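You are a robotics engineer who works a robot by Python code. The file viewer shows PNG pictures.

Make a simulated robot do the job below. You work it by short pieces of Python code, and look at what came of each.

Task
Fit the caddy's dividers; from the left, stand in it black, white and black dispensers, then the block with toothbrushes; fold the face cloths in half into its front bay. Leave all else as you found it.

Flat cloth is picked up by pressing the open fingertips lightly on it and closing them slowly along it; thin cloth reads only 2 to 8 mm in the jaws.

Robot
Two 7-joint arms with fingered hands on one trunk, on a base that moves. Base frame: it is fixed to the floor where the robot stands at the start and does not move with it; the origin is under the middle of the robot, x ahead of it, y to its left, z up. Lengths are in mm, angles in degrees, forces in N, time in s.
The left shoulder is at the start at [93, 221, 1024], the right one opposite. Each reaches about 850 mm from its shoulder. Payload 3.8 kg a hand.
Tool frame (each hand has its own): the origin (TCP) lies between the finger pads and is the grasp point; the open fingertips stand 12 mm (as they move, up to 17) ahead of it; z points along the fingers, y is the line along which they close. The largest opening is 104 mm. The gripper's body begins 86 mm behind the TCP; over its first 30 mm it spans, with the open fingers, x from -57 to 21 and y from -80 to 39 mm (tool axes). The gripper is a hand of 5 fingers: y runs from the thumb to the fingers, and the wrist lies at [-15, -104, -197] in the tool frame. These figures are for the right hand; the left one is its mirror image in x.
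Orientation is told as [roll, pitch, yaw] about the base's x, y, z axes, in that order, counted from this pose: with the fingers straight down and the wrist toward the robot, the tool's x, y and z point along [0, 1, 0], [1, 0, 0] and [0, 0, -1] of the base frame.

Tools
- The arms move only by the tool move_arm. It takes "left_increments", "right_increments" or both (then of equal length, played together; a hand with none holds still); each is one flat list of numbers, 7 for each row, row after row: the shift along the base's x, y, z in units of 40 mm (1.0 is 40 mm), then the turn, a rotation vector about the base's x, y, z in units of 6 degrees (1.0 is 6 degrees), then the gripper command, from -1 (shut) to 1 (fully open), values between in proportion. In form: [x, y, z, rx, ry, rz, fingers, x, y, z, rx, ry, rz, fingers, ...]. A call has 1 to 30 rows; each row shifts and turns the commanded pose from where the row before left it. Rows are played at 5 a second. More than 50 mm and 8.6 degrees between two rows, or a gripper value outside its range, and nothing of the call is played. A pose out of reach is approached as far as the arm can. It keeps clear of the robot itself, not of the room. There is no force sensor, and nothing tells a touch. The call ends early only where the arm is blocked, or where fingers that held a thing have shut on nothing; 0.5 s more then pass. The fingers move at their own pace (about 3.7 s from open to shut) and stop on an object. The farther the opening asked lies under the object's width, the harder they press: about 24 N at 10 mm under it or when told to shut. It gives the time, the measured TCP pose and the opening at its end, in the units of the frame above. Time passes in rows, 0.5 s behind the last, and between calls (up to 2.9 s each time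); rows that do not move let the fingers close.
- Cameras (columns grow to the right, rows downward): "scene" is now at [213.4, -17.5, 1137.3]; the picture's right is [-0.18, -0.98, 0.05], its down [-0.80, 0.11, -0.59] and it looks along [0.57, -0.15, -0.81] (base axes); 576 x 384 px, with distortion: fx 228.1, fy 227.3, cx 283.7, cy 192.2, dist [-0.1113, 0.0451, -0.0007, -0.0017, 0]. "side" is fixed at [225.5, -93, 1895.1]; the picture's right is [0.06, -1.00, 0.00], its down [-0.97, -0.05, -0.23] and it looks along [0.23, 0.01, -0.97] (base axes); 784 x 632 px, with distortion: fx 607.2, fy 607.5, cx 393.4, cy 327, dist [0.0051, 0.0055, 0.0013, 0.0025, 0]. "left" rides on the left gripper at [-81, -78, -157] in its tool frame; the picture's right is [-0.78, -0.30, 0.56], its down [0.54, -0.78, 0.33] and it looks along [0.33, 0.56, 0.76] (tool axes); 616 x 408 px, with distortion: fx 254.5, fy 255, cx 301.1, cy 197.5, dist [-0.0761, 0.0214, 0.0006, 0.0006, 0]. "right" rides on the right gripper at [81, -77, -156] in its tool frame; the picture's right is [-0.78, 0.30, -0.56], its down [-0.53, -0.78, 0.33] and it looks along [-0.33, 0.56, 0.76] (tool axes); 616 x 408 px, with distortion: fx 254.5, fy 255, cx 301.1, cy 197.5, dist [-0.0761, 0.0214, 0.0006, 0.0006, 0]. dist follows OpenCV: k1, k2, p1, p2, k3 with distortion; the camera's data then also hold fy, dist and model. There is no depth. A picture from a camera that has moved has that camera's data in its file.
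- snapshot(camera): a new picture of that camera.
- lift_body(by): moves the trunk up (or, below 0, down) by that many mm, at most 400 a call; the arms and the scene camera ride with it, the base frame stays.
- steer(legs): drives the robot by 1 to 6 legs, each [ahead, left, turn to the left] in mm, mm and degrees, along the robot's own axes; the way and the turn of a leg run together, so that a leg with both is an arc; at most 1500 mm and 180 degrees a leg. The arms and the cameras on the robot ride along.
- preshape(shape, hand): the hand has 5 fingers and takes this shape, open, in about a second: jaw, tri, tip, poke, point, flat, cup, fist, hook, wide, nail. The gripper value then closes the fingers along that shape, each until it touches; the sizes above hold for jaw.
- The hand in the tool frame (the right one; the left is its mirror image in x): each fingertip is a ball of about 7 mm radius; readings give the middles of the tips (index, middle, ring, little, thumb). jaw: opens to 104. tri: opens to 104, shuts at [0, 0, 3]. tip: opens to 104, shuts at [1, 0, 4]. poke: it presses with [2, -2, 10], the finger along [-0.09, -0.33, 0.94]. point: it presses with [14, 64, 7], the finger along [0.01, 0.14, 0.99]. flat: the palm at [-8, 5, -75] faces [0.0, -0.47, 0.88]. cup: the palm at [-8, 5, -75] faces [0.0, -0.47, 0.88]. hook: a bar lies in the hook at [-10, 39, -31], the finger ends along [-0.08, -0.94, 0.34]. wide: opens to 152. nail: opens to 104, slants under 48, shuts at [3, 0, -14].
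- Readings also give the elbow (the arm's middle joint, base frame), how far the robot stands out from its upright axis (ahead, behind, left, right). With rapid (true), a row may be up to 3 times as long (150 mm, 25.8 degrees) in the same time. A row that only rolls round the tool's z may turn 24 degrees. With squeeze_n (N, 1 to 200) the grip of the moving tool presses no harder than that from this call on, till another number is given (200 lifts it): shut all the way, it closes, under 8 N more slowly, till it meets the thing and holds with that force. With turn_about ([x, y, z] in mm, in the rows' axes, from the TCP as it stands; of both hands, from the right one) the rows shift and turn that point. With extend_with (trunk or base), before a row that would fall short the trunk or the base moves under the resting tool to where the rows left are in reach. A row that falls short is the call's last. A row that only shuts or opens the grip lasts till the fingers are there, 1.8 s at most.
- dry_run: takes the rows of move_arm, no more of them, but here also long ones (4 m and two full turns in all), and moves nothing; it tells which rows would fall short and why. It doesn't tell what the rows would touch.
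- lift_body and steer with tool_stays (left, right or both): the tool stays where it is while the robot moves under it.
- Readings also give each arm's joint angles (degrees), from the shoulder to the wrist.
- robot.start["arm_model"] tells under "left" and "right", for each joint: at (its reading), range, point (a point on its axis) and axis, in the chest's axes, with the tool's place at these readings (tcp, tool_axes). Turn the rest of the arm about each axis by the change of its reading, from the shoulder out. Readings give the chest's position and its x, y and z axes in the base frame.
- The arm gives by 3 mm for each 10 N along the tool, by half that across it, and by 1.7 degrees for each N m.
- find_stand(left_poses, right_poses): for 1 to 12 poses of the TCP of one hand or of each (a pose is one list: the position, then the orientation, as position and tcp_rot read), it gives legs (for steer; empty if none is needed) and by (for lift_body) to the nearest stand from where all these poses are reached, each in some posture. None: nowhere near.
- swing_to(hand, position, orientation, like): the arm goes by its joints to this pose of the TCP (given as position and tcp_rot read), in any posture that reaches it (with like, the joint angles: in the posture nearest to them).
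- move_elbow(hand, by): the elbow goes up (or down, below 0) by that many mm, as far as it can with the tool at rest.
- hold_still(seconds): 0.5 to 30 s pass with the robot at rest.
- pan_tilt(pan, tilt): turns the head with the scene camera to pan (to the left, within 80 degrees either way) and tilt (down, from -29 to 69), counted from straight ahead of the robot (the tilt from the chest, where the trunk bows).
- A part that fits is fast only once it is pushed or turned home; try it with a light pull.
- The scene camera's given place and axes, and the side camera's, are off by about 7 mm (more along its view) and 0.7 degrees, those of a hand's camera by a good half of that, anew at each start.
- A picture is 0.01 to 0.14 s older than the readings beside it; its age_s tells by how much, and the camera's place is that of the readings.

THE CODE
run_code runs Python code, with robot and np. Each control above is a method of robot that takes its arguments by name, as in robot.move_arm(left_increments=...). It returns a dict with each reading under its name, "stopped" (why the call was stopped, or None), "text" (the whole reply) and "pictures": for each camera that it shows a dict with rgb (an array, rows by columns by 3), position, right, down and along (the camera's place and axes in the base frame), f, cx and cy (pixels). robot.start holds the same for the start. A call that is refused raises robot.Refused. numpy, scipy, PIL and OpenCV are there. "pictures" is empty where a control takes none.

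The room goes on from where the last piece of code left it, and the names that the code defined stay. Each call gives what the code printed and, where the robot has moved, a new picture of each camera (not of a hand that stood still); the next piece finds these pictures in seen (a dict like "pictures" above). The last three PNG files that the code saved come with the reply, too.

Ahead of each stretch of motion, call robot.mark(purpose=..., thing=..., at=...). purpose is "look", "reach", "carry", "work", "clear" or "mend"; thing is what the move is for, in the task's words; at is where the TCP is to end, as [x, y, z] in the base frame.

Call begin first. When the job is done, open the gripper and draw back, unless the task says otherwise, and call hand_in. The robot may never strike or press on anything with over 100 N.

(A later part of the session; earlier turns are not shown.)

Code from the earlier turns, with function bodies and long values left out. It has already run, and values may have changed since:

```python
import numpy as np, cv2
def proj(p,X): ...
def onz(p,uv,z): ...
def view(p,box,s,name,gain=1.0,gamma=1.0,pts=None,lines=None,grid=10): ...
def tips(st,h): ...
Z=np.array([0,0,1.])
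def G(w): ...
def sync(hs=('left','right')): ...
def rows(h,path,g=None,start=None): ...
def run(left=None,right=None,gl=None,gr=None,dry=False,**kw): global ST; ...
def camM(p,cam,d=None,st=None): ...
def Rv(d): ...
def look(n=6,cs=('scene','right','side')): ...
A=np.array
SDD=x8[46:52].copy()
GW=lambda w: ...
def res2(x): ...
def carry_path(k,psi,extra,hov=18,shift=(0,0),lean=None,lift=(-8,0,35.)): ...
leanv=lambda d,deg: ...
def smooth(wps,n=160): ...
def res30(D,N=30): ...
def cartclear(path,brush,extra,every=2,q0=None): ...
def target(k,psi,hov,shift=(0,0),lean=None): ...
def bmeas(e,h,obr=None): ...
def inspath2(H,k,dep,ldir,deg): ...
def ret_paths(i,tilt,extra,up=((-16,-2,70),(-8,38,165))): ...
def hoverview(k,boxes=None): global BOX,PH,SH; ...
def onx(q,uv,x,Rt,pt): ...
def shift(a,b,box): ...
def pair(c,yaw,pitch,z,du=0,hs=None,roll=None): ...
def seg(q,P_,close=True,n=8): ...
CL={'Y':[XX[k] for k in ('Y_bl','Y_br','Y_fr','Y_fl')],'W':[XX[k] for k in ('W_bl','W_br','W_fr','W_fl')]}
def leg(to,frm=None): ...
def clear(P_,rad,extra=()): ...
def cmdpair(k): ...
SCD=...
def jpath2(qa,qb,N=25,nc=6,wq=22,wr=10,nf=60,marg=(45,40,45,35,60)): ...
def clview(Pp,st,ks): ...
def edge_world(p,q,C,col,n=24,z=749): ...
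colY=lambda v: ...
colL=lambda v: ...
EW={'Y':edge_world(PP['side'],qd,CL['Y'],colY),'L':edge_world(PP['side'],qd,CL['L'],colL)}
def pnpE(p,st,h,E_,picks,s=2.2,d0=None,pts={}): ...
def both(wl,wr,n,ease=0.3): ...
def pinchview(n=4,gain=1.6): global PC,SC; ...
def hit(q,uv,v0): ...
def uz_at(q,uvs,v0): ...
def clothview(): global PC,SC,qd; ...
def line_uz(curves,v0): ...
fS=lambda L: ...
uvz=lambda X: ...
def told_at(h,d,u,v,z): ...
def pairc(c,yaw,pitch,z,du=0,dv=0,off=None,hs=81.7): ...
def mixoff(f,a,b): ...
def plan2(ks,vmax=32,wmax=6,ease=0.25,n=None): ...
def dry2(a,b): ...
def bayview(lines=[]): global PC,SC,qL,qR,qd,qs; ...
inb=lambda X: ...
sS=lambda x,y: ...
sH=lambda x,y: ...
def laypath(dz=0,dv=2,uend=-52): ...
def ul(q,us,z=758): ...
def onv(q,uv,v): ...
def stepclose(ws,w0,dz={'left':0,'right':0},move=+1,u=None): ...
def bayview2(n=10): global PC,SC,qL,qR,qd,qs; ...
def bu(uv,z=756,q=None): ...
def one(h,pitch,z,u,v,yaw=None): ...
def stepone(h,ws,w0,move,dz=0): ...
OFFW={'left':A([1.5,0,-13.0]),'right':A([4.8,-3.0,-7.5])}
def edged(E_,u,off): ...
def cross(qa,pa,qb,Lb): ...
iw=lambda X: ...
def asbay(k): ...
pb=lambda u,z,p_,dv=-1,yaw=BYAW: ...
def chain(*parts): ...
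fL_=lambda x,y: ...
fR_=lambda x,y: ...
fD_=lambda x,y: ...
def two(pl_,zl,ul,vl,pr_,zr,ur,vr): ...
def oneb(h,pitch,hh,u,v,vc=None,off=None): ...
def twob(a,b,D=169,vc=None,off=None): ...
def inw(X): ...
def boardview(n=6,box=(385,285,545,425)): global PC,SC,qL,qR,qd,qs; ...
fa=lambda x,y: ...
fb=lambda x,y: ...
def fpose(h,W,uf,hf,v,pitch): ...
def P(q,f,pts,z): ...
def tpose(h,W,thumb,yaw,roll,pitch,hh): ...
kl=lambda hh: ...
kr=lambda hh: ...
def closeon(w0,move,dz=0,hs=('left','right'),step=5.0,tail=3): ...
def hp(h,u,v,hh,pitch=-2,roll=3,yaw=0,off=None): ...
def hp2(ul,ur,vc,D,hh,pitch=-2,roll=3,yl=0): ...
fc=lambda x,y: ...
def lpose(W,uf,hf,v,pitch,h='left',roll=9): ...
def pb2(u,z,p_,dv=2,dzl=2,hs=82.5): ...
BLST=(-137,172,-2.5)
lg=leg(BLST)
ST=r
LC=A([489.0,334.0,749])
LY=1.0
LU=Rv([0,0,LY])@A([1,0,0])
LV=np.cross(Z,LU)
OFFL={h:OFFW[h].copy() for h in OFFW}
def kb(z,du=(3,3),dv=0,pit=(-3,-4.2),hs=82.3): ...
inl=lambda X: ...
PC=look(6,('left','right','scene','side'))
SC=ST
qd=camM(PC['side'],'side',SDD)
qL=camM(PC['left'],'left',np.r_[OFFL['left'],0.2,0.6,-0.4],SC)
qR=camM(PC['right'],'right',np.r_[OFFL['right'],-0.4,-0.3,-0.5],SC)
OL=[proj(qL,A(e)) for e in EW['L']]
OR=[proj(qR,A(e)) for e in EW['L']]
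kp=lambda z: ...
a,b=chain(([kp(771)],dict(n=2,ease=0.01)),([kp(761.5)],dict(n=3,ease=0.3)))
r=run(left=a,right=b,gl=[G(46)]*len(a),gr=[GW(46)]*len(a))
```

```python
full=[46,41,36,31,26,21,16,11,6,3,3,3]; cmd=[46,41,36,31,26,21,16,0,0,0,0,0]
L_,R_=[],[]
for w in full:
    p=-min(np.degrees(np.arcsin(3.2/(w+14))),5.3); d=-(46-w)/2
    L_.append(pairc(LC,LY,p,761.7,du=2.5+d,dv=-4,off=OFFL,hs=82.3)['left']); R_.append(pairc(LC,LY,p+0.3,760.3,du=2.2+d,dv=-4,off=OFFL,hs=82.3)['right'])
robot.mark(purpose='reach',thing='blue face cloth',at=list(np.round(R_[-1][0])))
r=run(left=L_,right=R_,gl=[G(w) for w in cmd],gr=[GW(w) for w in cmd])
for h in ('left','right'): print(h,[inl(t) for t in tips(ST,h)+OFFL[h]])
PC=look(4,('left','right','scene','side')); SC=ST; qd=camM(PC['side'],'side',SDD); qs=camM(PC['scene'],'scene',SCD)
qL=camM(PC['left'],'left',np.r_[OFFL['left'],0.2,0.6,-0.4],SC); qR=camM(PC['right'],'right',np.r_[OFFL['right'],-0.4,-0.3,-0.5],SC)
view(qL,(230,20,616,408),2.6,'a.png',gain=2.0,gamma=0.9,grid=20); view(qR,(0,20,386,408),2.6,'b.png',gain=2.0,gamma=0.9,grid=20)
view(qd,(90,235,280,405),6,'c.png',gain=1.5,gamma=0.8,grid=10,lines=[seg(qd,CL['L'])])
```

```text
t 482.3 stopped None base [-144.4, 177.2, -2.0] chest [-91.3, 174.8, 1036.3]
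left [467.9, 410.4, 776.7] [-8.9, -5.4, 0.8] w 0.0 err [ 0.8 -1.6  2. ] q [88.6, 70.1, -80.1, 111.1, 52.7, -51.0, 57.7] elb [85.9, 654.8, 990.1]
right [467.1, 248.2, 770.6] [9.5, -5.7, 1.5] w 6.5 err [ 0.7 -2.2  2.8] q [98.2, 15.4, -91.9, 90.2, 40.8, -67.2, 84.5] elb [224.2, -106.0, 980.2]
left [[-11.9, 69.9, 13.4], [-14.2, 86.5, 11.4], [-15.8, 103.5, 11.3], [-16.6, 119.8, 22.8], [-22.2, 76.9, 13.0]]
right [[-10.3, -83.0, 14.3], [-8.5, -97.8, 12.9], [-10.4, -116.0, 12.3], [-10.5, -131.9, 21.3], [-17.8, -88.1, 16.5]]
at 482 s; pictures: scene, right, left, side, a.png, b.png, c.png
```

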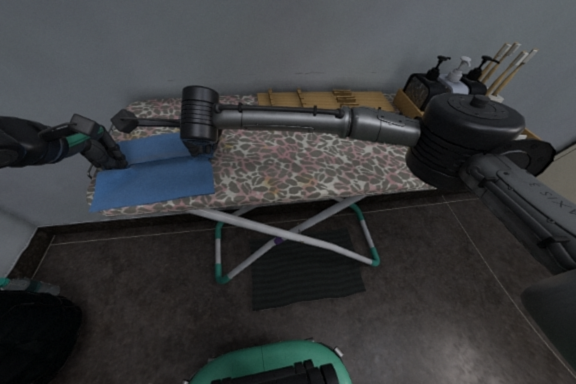

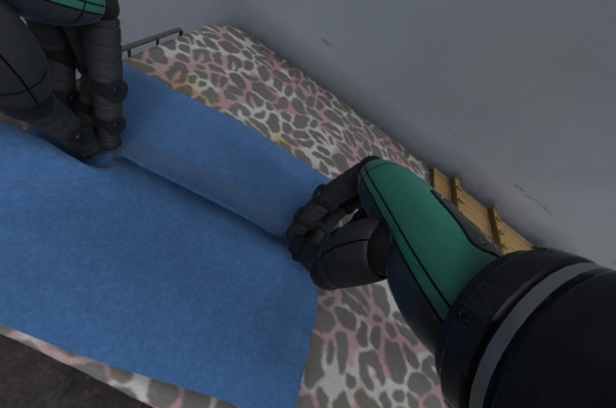

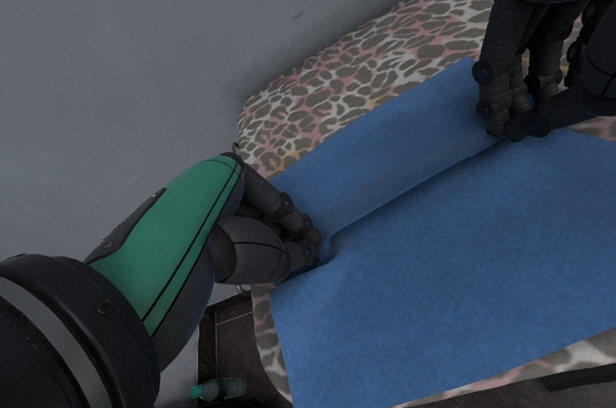

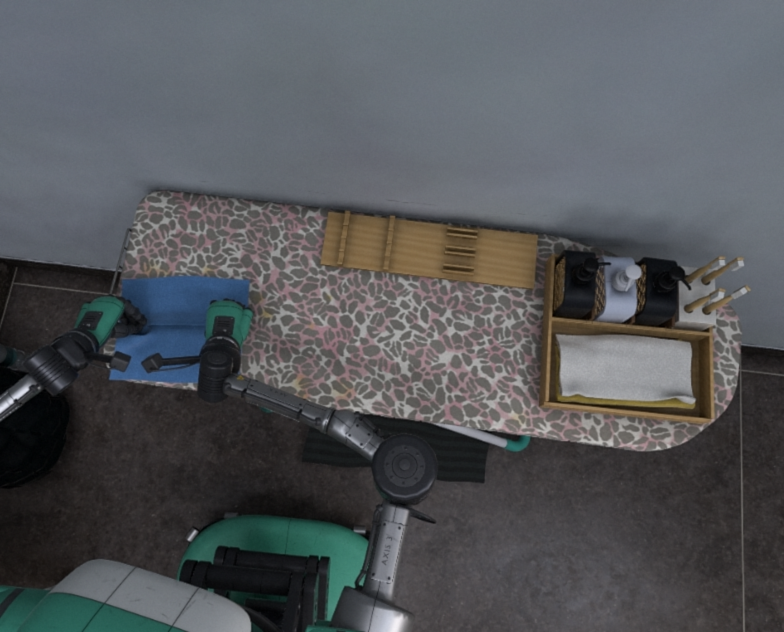

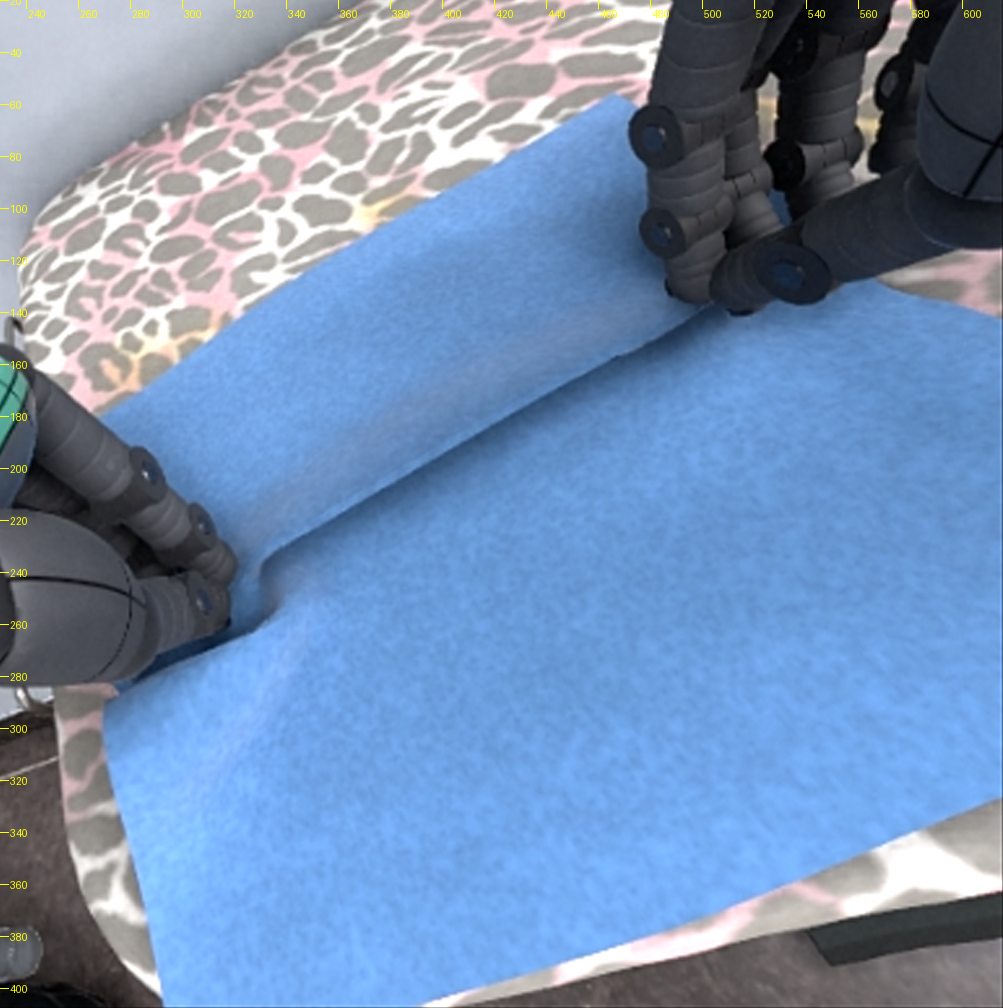

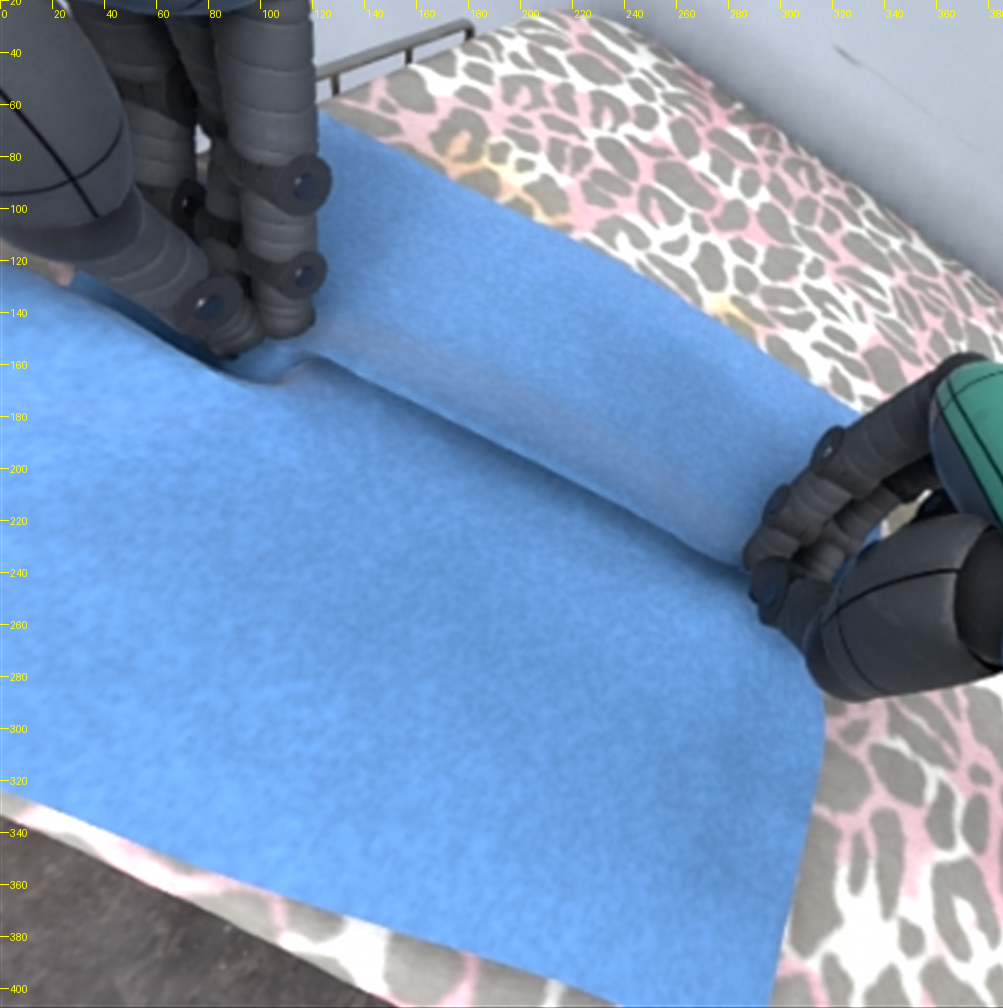

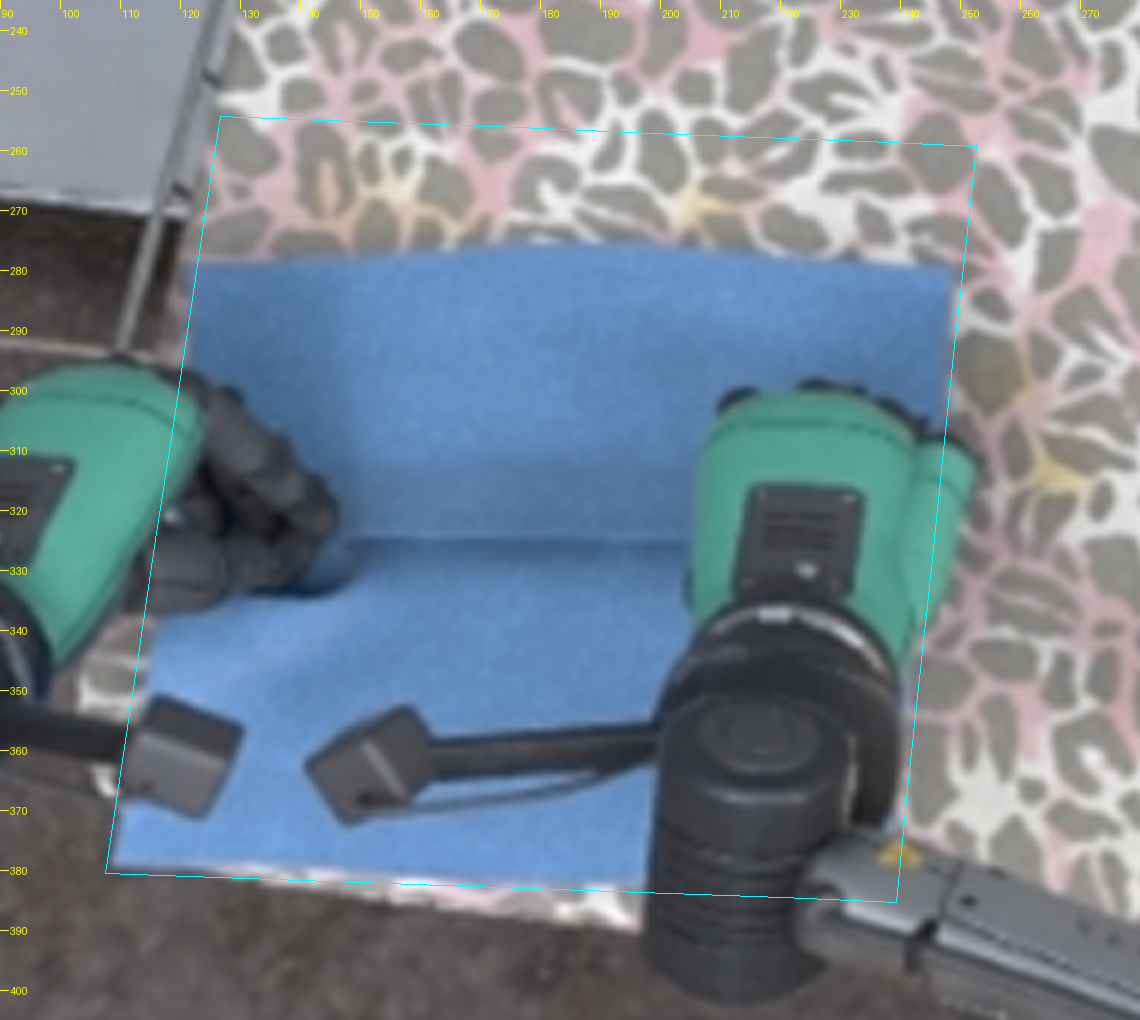

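```python
def bpose(h,W,uf,hf,pitch,dv=-4):
    """blue cloth: middle fingertip centre at u=uf, height hf"""
    p,R=pairc(LC,LY,pitch,770,du=0,dv=dv,off=OFFL,hs=82.3)[h]; t=A([11 if h=='left' else -11.3,(max(W,0)+15)/2,4.0]); c=inl(p+OFFL[h]+R@t)
    return (p+LU*(uf-c[0])+Z*(hf-c[2]),R)
Ws=[0,0,14,20,26,32,36,36]; hf=[22,33,38,38,38,38,37,36]; uf=[-11,-10,-7,-3,1,4,6,6]
L_=[bpose('left',W,u,x,-5) for W,x,u in zip(Ws,hf,uf)]; R_=[bpose('right',W,u,x,-5) for W,x,u in zip(Ws,hf,uf)]
robot.mark(purpose='mend',thing='blue face cloth',at=list(np.round(R_[-1][0])))
r=run(left=L_,right=R_,gl=[G(w) for w in Ws],gr=[GW(w) for w in Ws])
def blueview(n=6):
    global PC,SC,qd,qs,qL,qR
    PC=look(n,('left','right','scene','side')); SC=ST; qd=camM(PC['side'],'side',SDD); qs=camM(PC['scene'],'scene',SCD)
    qL=camM(PC['left'],'left',np.r_[OFFL['left'],0.2,0.6,-0.4],SC); qR=camM(PC['right'],'right',np.r_[OFFL['right'],-0.4,-0.3,-0.5],SC)
    view(qL,(230,20,616,408),2.6,'a.png',gain=2.0,gamma=0.9,grid=20); view(qR,(0,20,386,408),2.6,'b.png',gain=2.0,gamma=0.9,grid=20)
    view(qd,(90,235,280,405),6,'c.png',gain=1.5,gamma=0.8,grid=10)
blueview()
for h in ('left','right'): print(h,[inl(t) for t in tips(ST,h)+OFFL[h]])
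```

```text
t 484.9 stopped None base [-144.4, 177.2, -2.0] chest [-90.5, 175.1, 1036.5]
left [467.2, 410.4, 799.2] [-9.0, -5.1, 0.9] w 35.9 err [ 1.  -1.5 -0.2] q [90.3, 70.6, -78.3, 112.0, 55.8, -53.7, 56.0] elb [85.0, 656.0, 995.1]
right [465.2, 249.2, 793.4] [9.4, -5.3, 1.6] w 35.1 err [-0.5 -1.2 -0.5] q [100.5, 15.7, -90.7, 91.3, 43.6, -69.1, 83.6] elb [225.0, -108.0, 992.0]
left [[5.3, 70.1, 38.6], [6.4, 86.8, 36.1], [6.2, 104.6, 37.5], [7.4, 121.3, 45.8], [-44.7, 75.9, 33.9]]
right [[4.7, -79.4, 37.9], [4.7, -97.4, 35.6], [5.8, -114.0, 37.1], [7.1, -131.5, 45.9], [-46.0, -87.1, 33.4]]
at 485 s; pictures: scene, right, left, side, a.png, b.png, c.png
```

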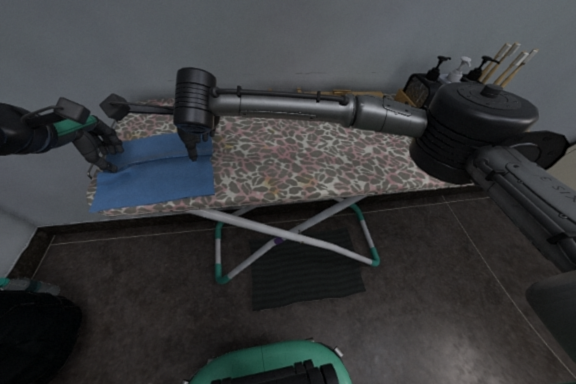

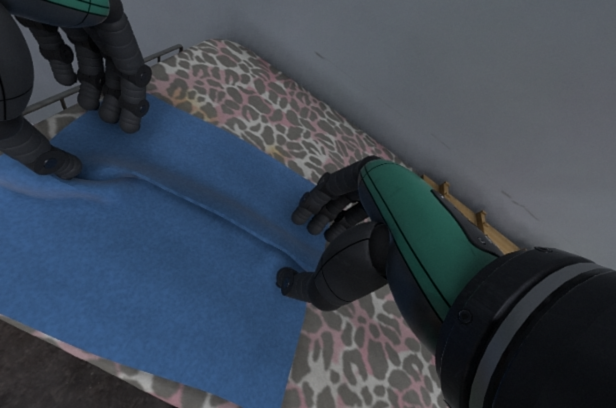

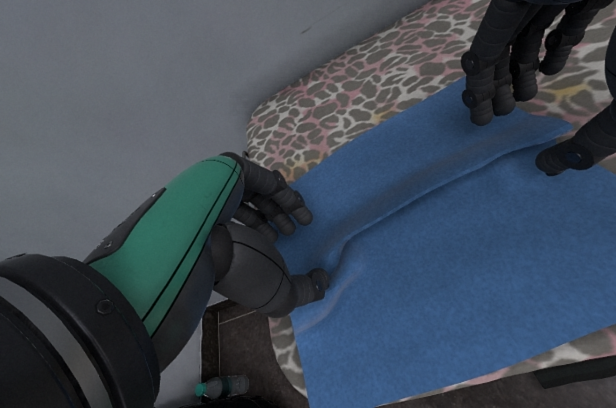

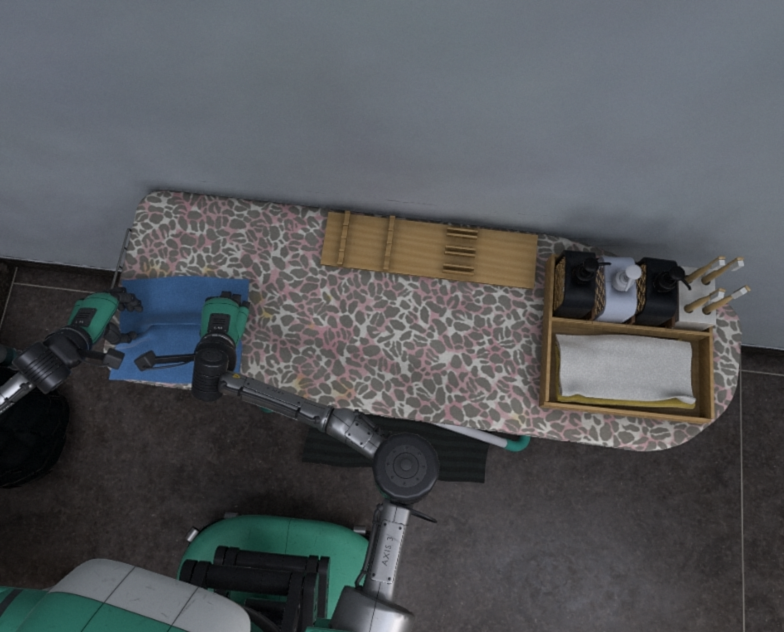

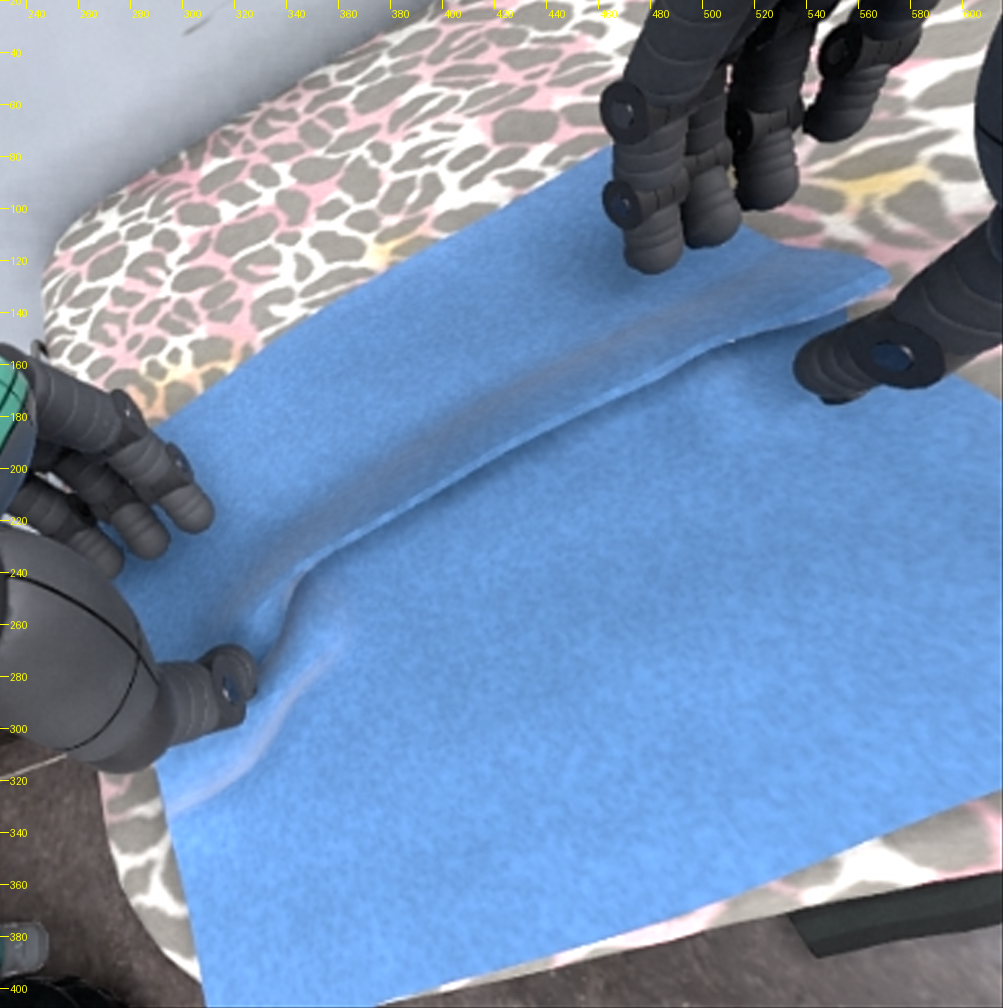

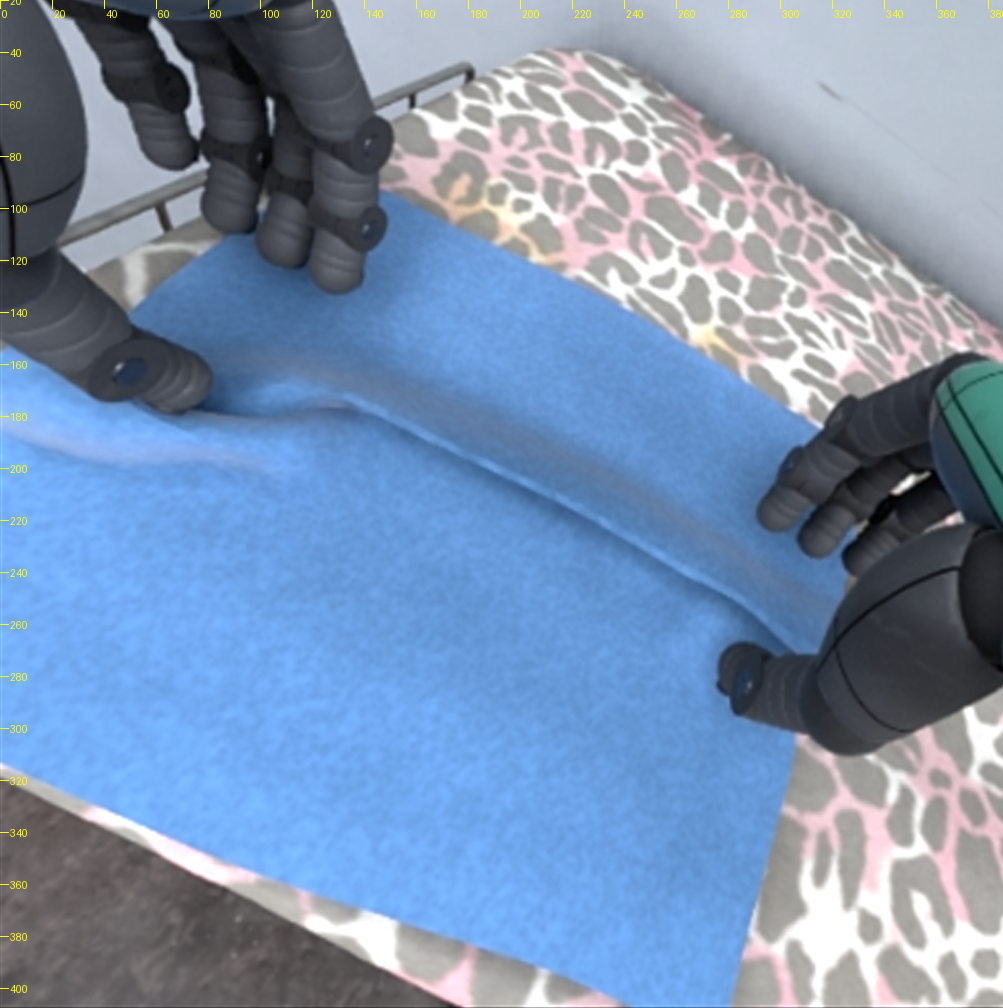

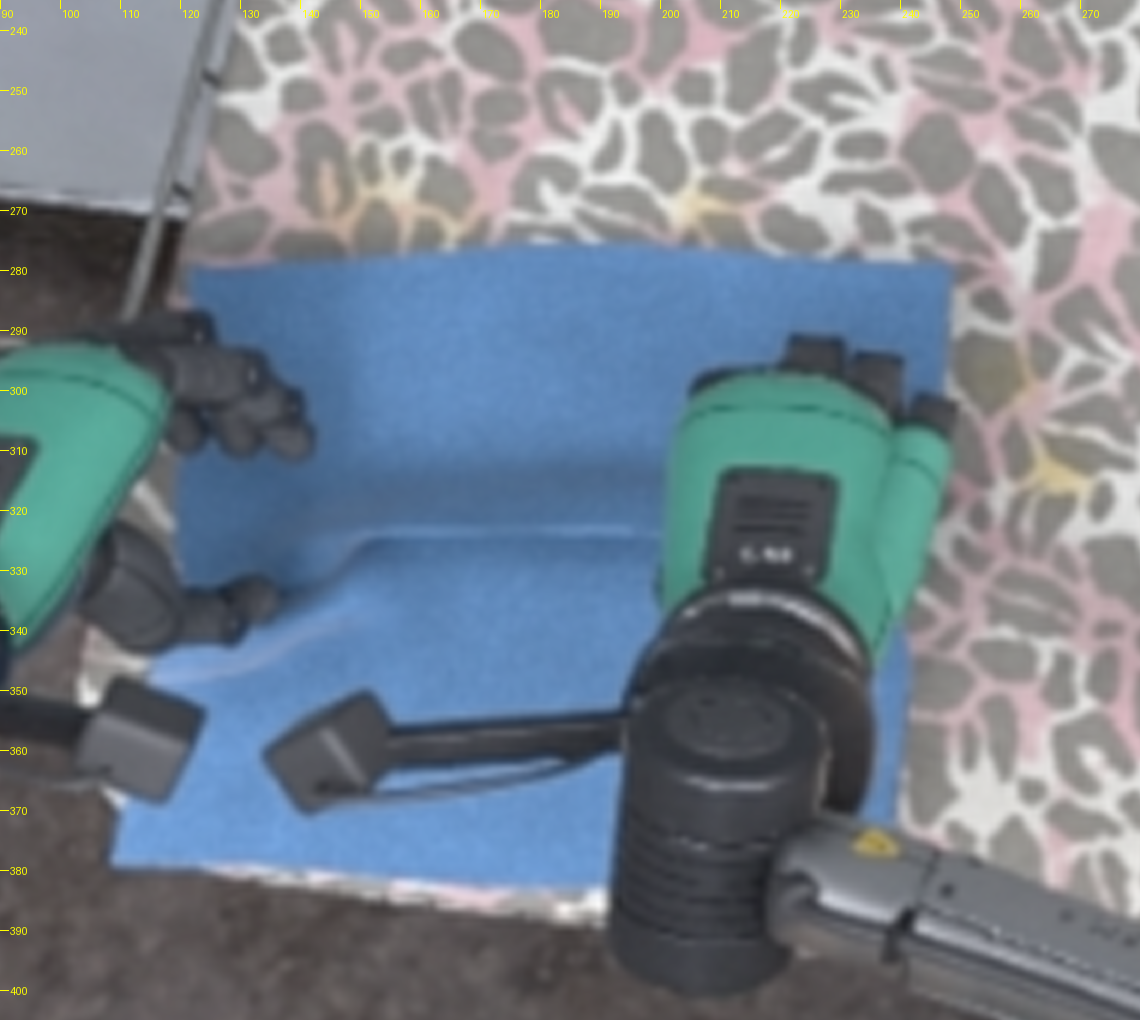

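```python
fc=lambda x,y:(90+x/6,235+y/6)
def PB(q,f,pts,z): return [inl(onz(q,f(*p),z))[:2] for p in pts]
print('rear side',PB(qd,fc,[(187,268),(270,263),(400,253),(560,243),(720,252),(850,262),(951,265)],749))
print('rear L',PB(qL,fa,[(170,418),(300,330),(450,238),(605,150)],749),'R',PB(qR,fb,[(385,190),(520,258),(650,320),(810,420)],749))
print('front side',PB(qd,fc,[(108,866),(230,868),(400,876),(600,888)],749))
print('front L',PB(qL,fa,[(385,1003),(600,940),(800,868),(1000,790)],749),'R',PB(qR,fb,[(0,765),(150,835),(330,905),(480,953),(620,1003)],749))
for z in (752,760,768):
    print(z,'crest side',PB(qd,fc,[(285,597),(330,575),(370,540),(500,531),(650,535)],z),'\n   L',PB(qL,fa,[(262,665),(290,600),(310,568),(450,485),(620,395),(730,342),(800,322),(888,278)],z),'\n   R',PB(qR,fb,[(150,408),(260,420),(350,402),(500,475),(620,535),(730,597),(790,650)],z))
    print('   left foot: side',PB(qd,fc,[(190,682),(260,668),(340,625)],z),'L',PB(qL,fa,[(172,812),(245,770),(335,655)],z),'R',PB(qR,fb,[(10,430),(110,457),(230,462)],z))
view(qs,(80,120,230,220),8,'a.png',gain=2.0,gamma=0.9,grid=10)
```

```text
rear side [[71.9, 131.5], [74.7, 104.3], [79.9, 61.8], [85.5, 9.4], [84.5, -43.9], [82.8, -87.2], [83.2, -120.6]]
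rear L [[74.7, 75.1], [80.2, 11.4], [82.0, -56.0], [80.8, -120.1]] R [[72.8, 101.3], [78.3, 46.1], [86.1, -10.3], [84.0, -91.6]]
front side [[-126.5, 127.7], [-125.6, 88.8], [-125.9, 34.5], [-127.1, -29.4]]
front L [[-125.7, 74.8], [-127.7, 23.3], [-127.7, -20.1], [-126.1, -59.3]] R [[-126.5, 51.4], [-128.9, 19.3], [-129.1, -21.0], [-127.7, -56.9], [-127.7, -94.2]]
752 crest side [[-37.9, 82.3], [-30.1, 68.8], [-18.1, 57.4], [-13.4, 15.8], [-12.7, -32.9]] 
   L [[-37.8, 73.7], [-22.6, 57.7], [-15.9, 47.7], [-12.7, -2.8], [-12.6, -58.7], [-14.2, -91.9], [-18.8, -108.8], [-19.3, -133.0]] 
   R [[-46.0, 88.9], [-34.3, 66.3], [-15.5, 51.7], [-13.1, 1.9], [-11.9, -41.0], [-13.3, -84.1], [-20.9, -110.9]]
   left foot: side [[-66.9, 108.9], [-61.4, 87.1], [-46.4, 63.3]] L [[-66.8, 115.6], [-64.1, 89.5], [-44.7, 51.6]] R [[-66.8, 105.7], [-62.2, 85.3], [-49.2, 63.4]]
760 crest side [[-39.6, 78.8], [-31.8, 65.4], [-19.8, 54.1], [-15.2, 12.7], [-14.5, -35.7]] 
   L [[-40.8, 71.6], [-26.2, 56.2], [-19.8, 46.6], [-16.7, -1.9], [-16.6, -55.4], [-18.1, -87.2], [-22.6, -103.5], [-23.0, -126.7]] 
   R [[-49.0, 84.1], [-37.8, 62.5], [-19.8, 48.4], [-17.5, 0.6], [-16.3, -40.6], [-17.7, -81.9], [-24.9, -107.7]]
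   left foot: side [[-68.3, 105.1], [-62.9, 83.5], [-48.0, 59.9]] L [[-68.6, 111.7], [-66.0, 86.7], [-47.4, 50.4]] R [[-69.0, 100.3], [-64.6, 80.7], [-52.0, 59.7]]
768 crest side [[-41.2, 75.2], [-33.5, 61.9], [-21.6, 50.7], [-17.0, 9.6], [-16.3, -38.4]] 
   L [[-43.8, 69.4], [-29.9, 54.7], [-23.7, 45.5], [-20.7, -0.9], [-20.7, -52.1], [-22.1, -82.5], [-26.4, -98.1], [-26.8, -120.3]] 
   R [[-52.0, 79.4], [-41.3, 58.6], [-24.0, 45.1], [-21.8, -0.6], [-20.7, -40.1], [-22.0, -79.7], [-28.9, -104.4]]
   left foot: side [[-69.7, 101.4], [-64.4, 79.9], [-49.5, 56.5]] L [[-70.4, 107.8], [-67.9, 83.9], [-50.1, 49.2]] R [[-71.1, 94.9], [-66.9, 76.1], [-54.9, 56.0]]
at 485 s; pictures: a.png
```

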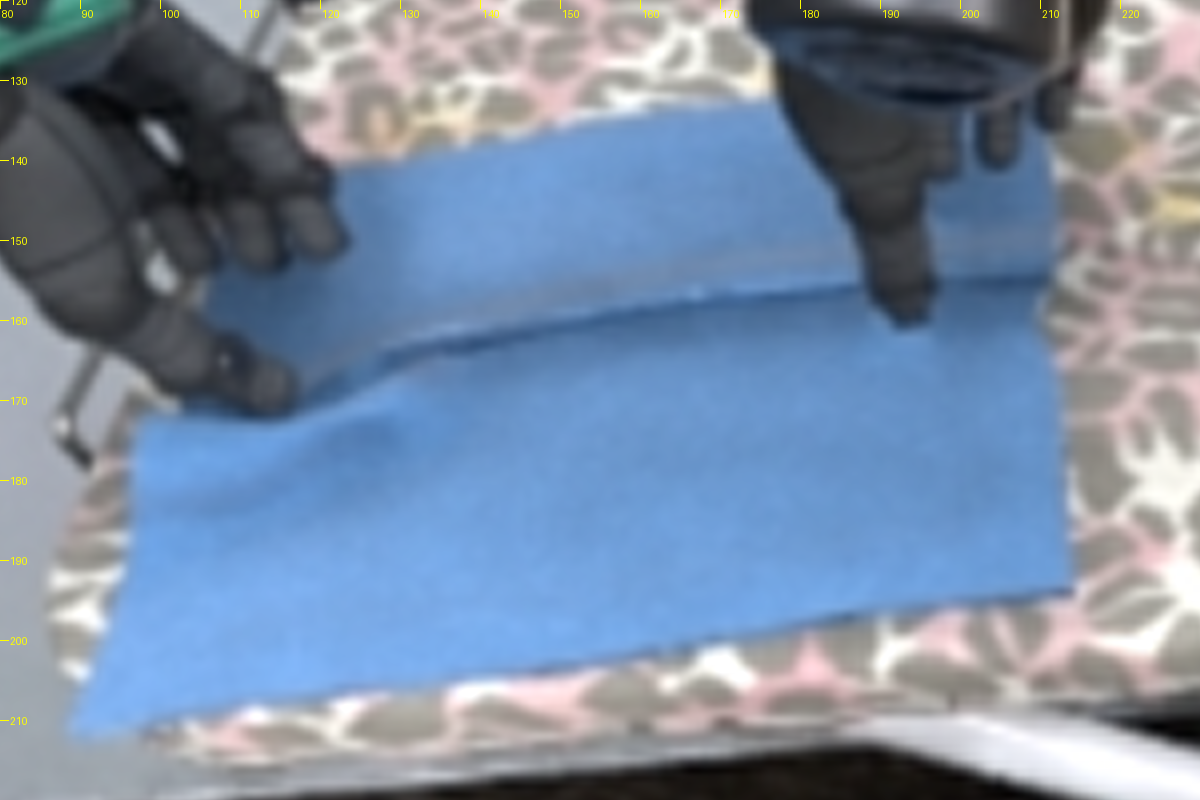

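```python
def bk(ul,ur,hl,hr,p,W=36): return {'left':bpose('left',W,ul,hl,p),'right':bpose('right',W,ur,hr,p)}
s1=[bk(-10,10,28,28,6),bk(-14,11,17,17,10.5)]; s2=[bk(-14,11,10.2,9.6,11)]; s3=[bk(45,62,10.2,9.6,11)]; s4=[bk(44,58,26,26,7),bk(38,38,33,33,-3)]
a,b=chain((s1,dict(n=4,ease=0.25)),(s2,dict(n=2,ease=0.3)),(s3,dict(n=7,ease=0.25)),(s4,dict(n=5,ease=0.25)))
d=robot.dry_run(left_increments=rows('left',a,[G(36)]*len(a))[0],right_increments=rows('right',b,[GW(36)]*len(a))[0]); print(d['text'][:80])
if d['text'].startswith('every row'):
    robot.mark(purpose='mend',thing='blue face cloth',at=list(np.round(b[-1][0])))
    g=[36]*15+[40,45,45]
    r=run(left=a,right=b,gl=[G(w) for w in g],gr=[GW(w) for w in g])
    blueview()
    for h in ('left','right'): print(h,[inl(t) for t in tips(ST,h)+OFFL[h]])
```

```text
every row is in reach
left fingertips at the last pose, as now bent (base frame)
t 489.1 stopped None base [-144.4, 177.2, -2.0] chest [-90.6, 175.0, 1036.7]
left [498.9, 411.1, 796.8] [-9.2, -3.0, 1.0] w 43.8 err [ 0.6 -1.4 -0.5] q [92.0, 64.6, -78.6, 102.6, 60.2, -54.4, 50.9] elb [110.8, 641.1, 992.0]
right [497.7, 249.3, 792.1] [9.3, -3.2, 1.6] w 43.2 err [-0.1 -1.6  0.3] q [101.3, 12.3, -90.5, 81.1, 48.8, -65.2, 77.2] elb [228.1, -91.1, 996.0]
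left [[41.1, 70.5, 34.7], [43.5, 86.7, 32.3], [42.9, 103.8, 34.5], [44.5, 121.9, 44.1], [-17.6, 76.1, 32.2]]
right [[40.4, -80.4, 36.6], [40.8, -97.4, 33.9], [41.9, -114.6, 35.6], [43.8, -131.6, 44.5], [-16.9, -88.8, 33.4]]
at 489 s; pictures: scene, right, left, side, a.png, b.png, c.png
```

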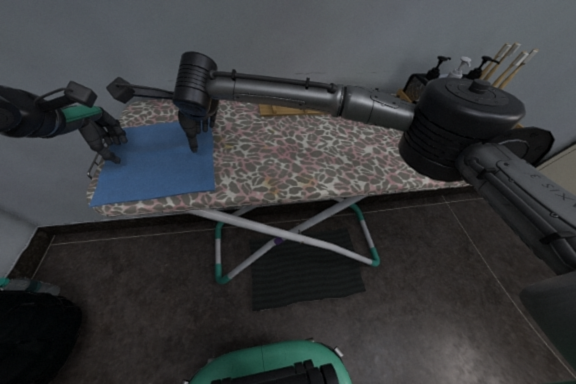

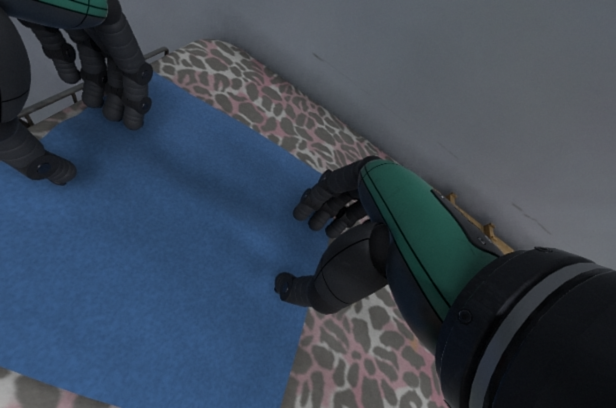

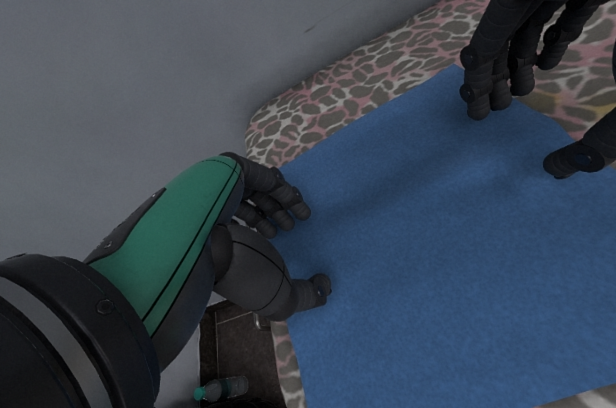

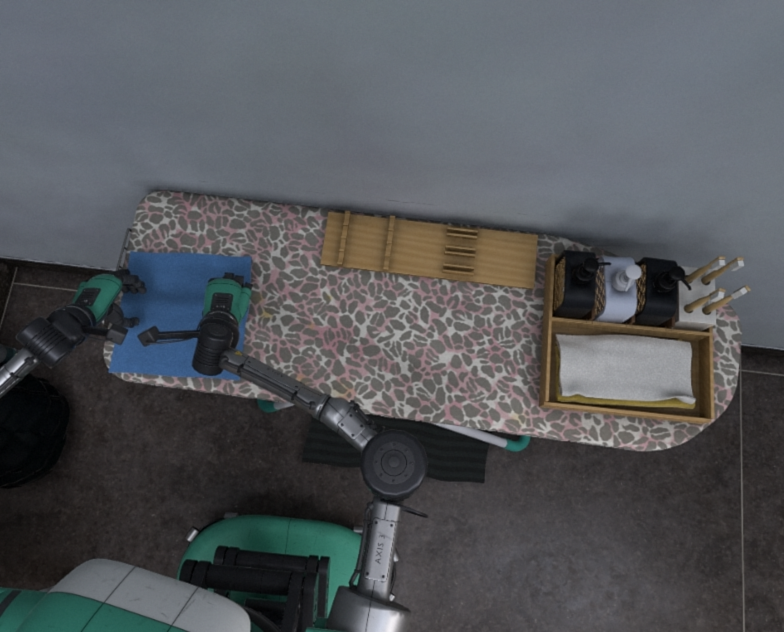

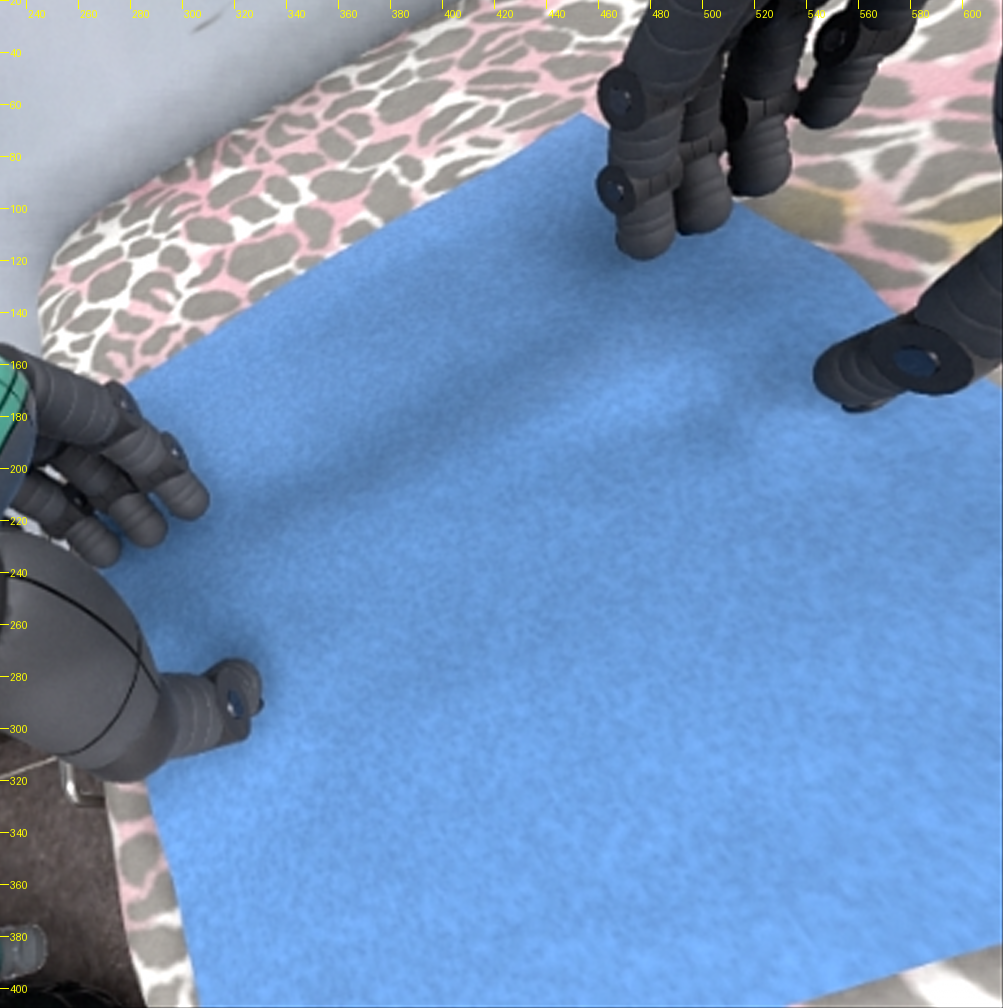

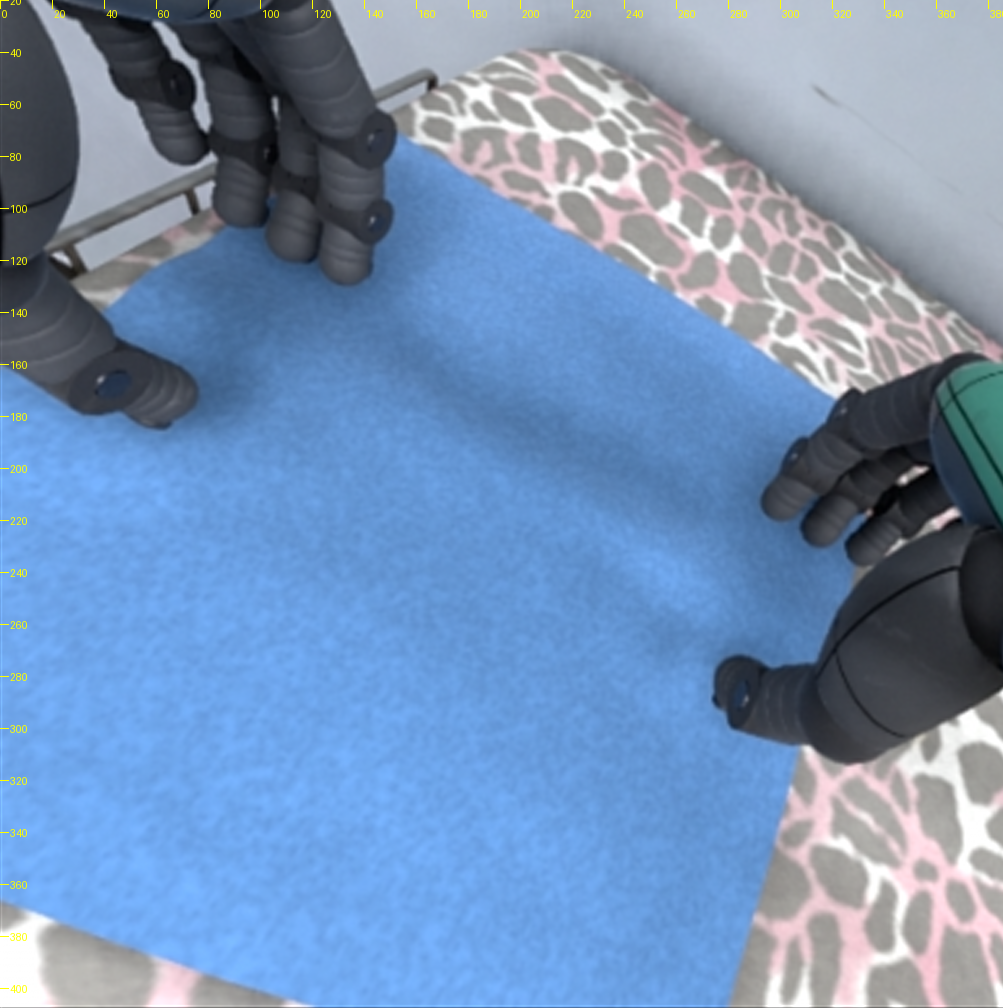

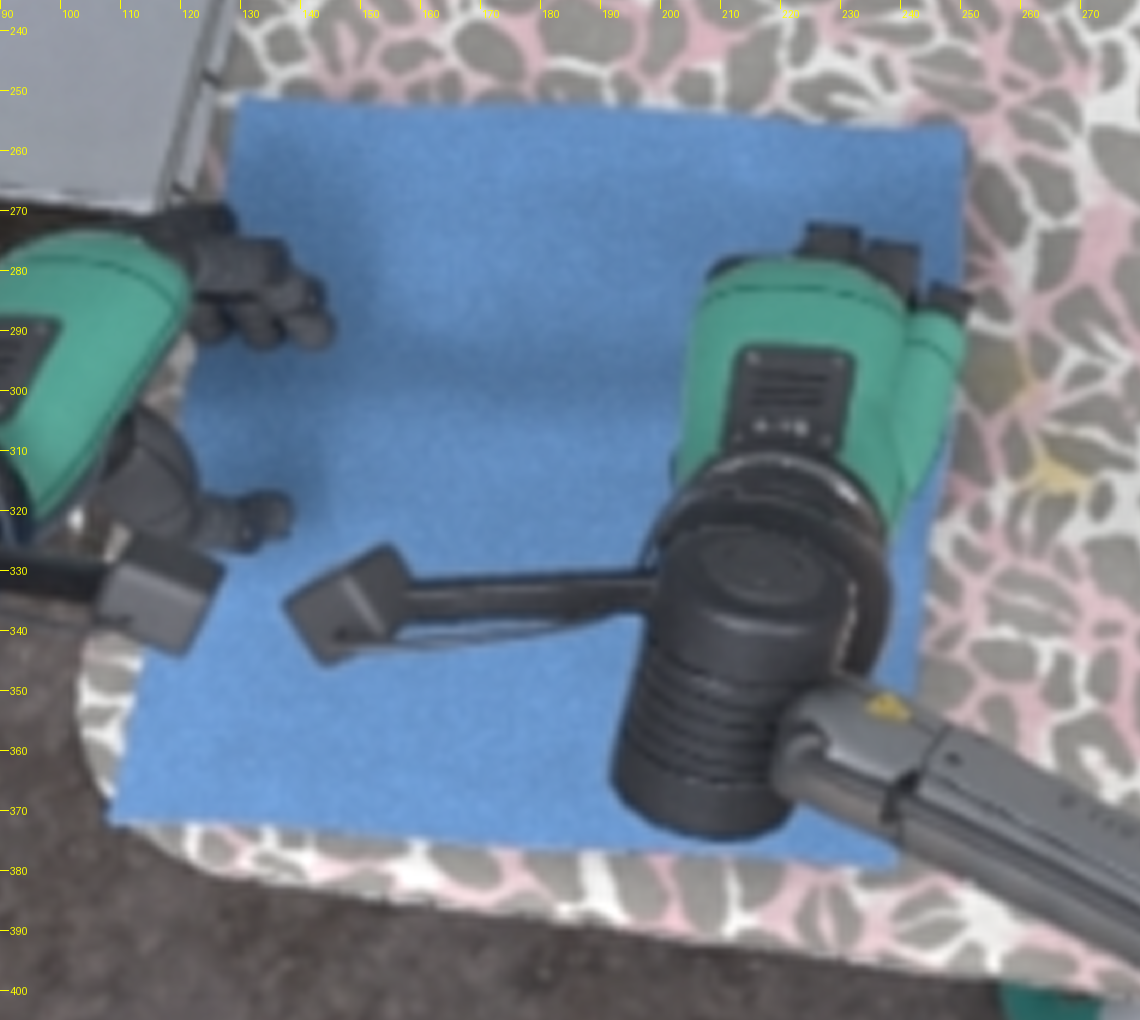

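```python
print('rear side',PB(qd,fc,[(240,97),(400,100),(600,106),(800,121),(966,128)],749))
print('rear L',PB(qL,fa,[(140,378),(280,292),(430,203),(583,113)],749),'R',PB(qR,fb,[(400,136),(530,212),(690,300),(830,395)],749))
print('front side',PB(qd,fc,[(107,823),(250,826),(450,843),(650,855),(897,868)],749))
print('front L',PB(qL,fa,[(800,1005),(900,973),(1000,945)],749),'R',PB(qR,fb,[(0,902),(150,952),(310,1003)],749))
print('left side',PB(qL,fa,[(146,785),(175,890),(198,1005)],749),PB(qR,fb,[(210,240),(155,268),(105,308)],749))
print('right side',PB(qR,fb,[(803,750),(768,880),(732,1005)],749),PB(qL,fa,[(735,205),(845,260),(895,315)],749))
```

```text
rear side [[131.9, 122.5], [133.1, 68.9], [133.7, 1.9], [131.1, -65.4], [130.9, -121.0]]
rear L [[128.6, 79.8], [129.3, 10.6], [129.1, -57.5], [128.9, -122.8]] R [[128.7, 111.6], [130.0, 53.7], [135.1, -20.8], [130.4, -95.7]]
front side [[-112.8, 130.0], [-111.9, 84.4], [-114.8, 20.0], [-116.0, -44.0], [-116.9, -122.9]]
front L [[-116.4, -5.2], [-115.8, -23.8], [-115.4, -40.7]] R [[-114.3, 33.2], [-115.0, 4.7], [-114.7, -28.7]]
left side [[-25.4, 122.8], [-55.6, 121.9], [-83.3, 123.8]] [[42.8, 119.2], [24.6, 121.5], [5.8, 119.7]]
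right side [[-18.1, -127.0], [-57.5, -126.8], [-89.1, -126.1]] [[58.1, -126.5], [23.2, -131.5], [1.9, -126.6]]
at 489 s; pictures: none, as the robot has not moved
```

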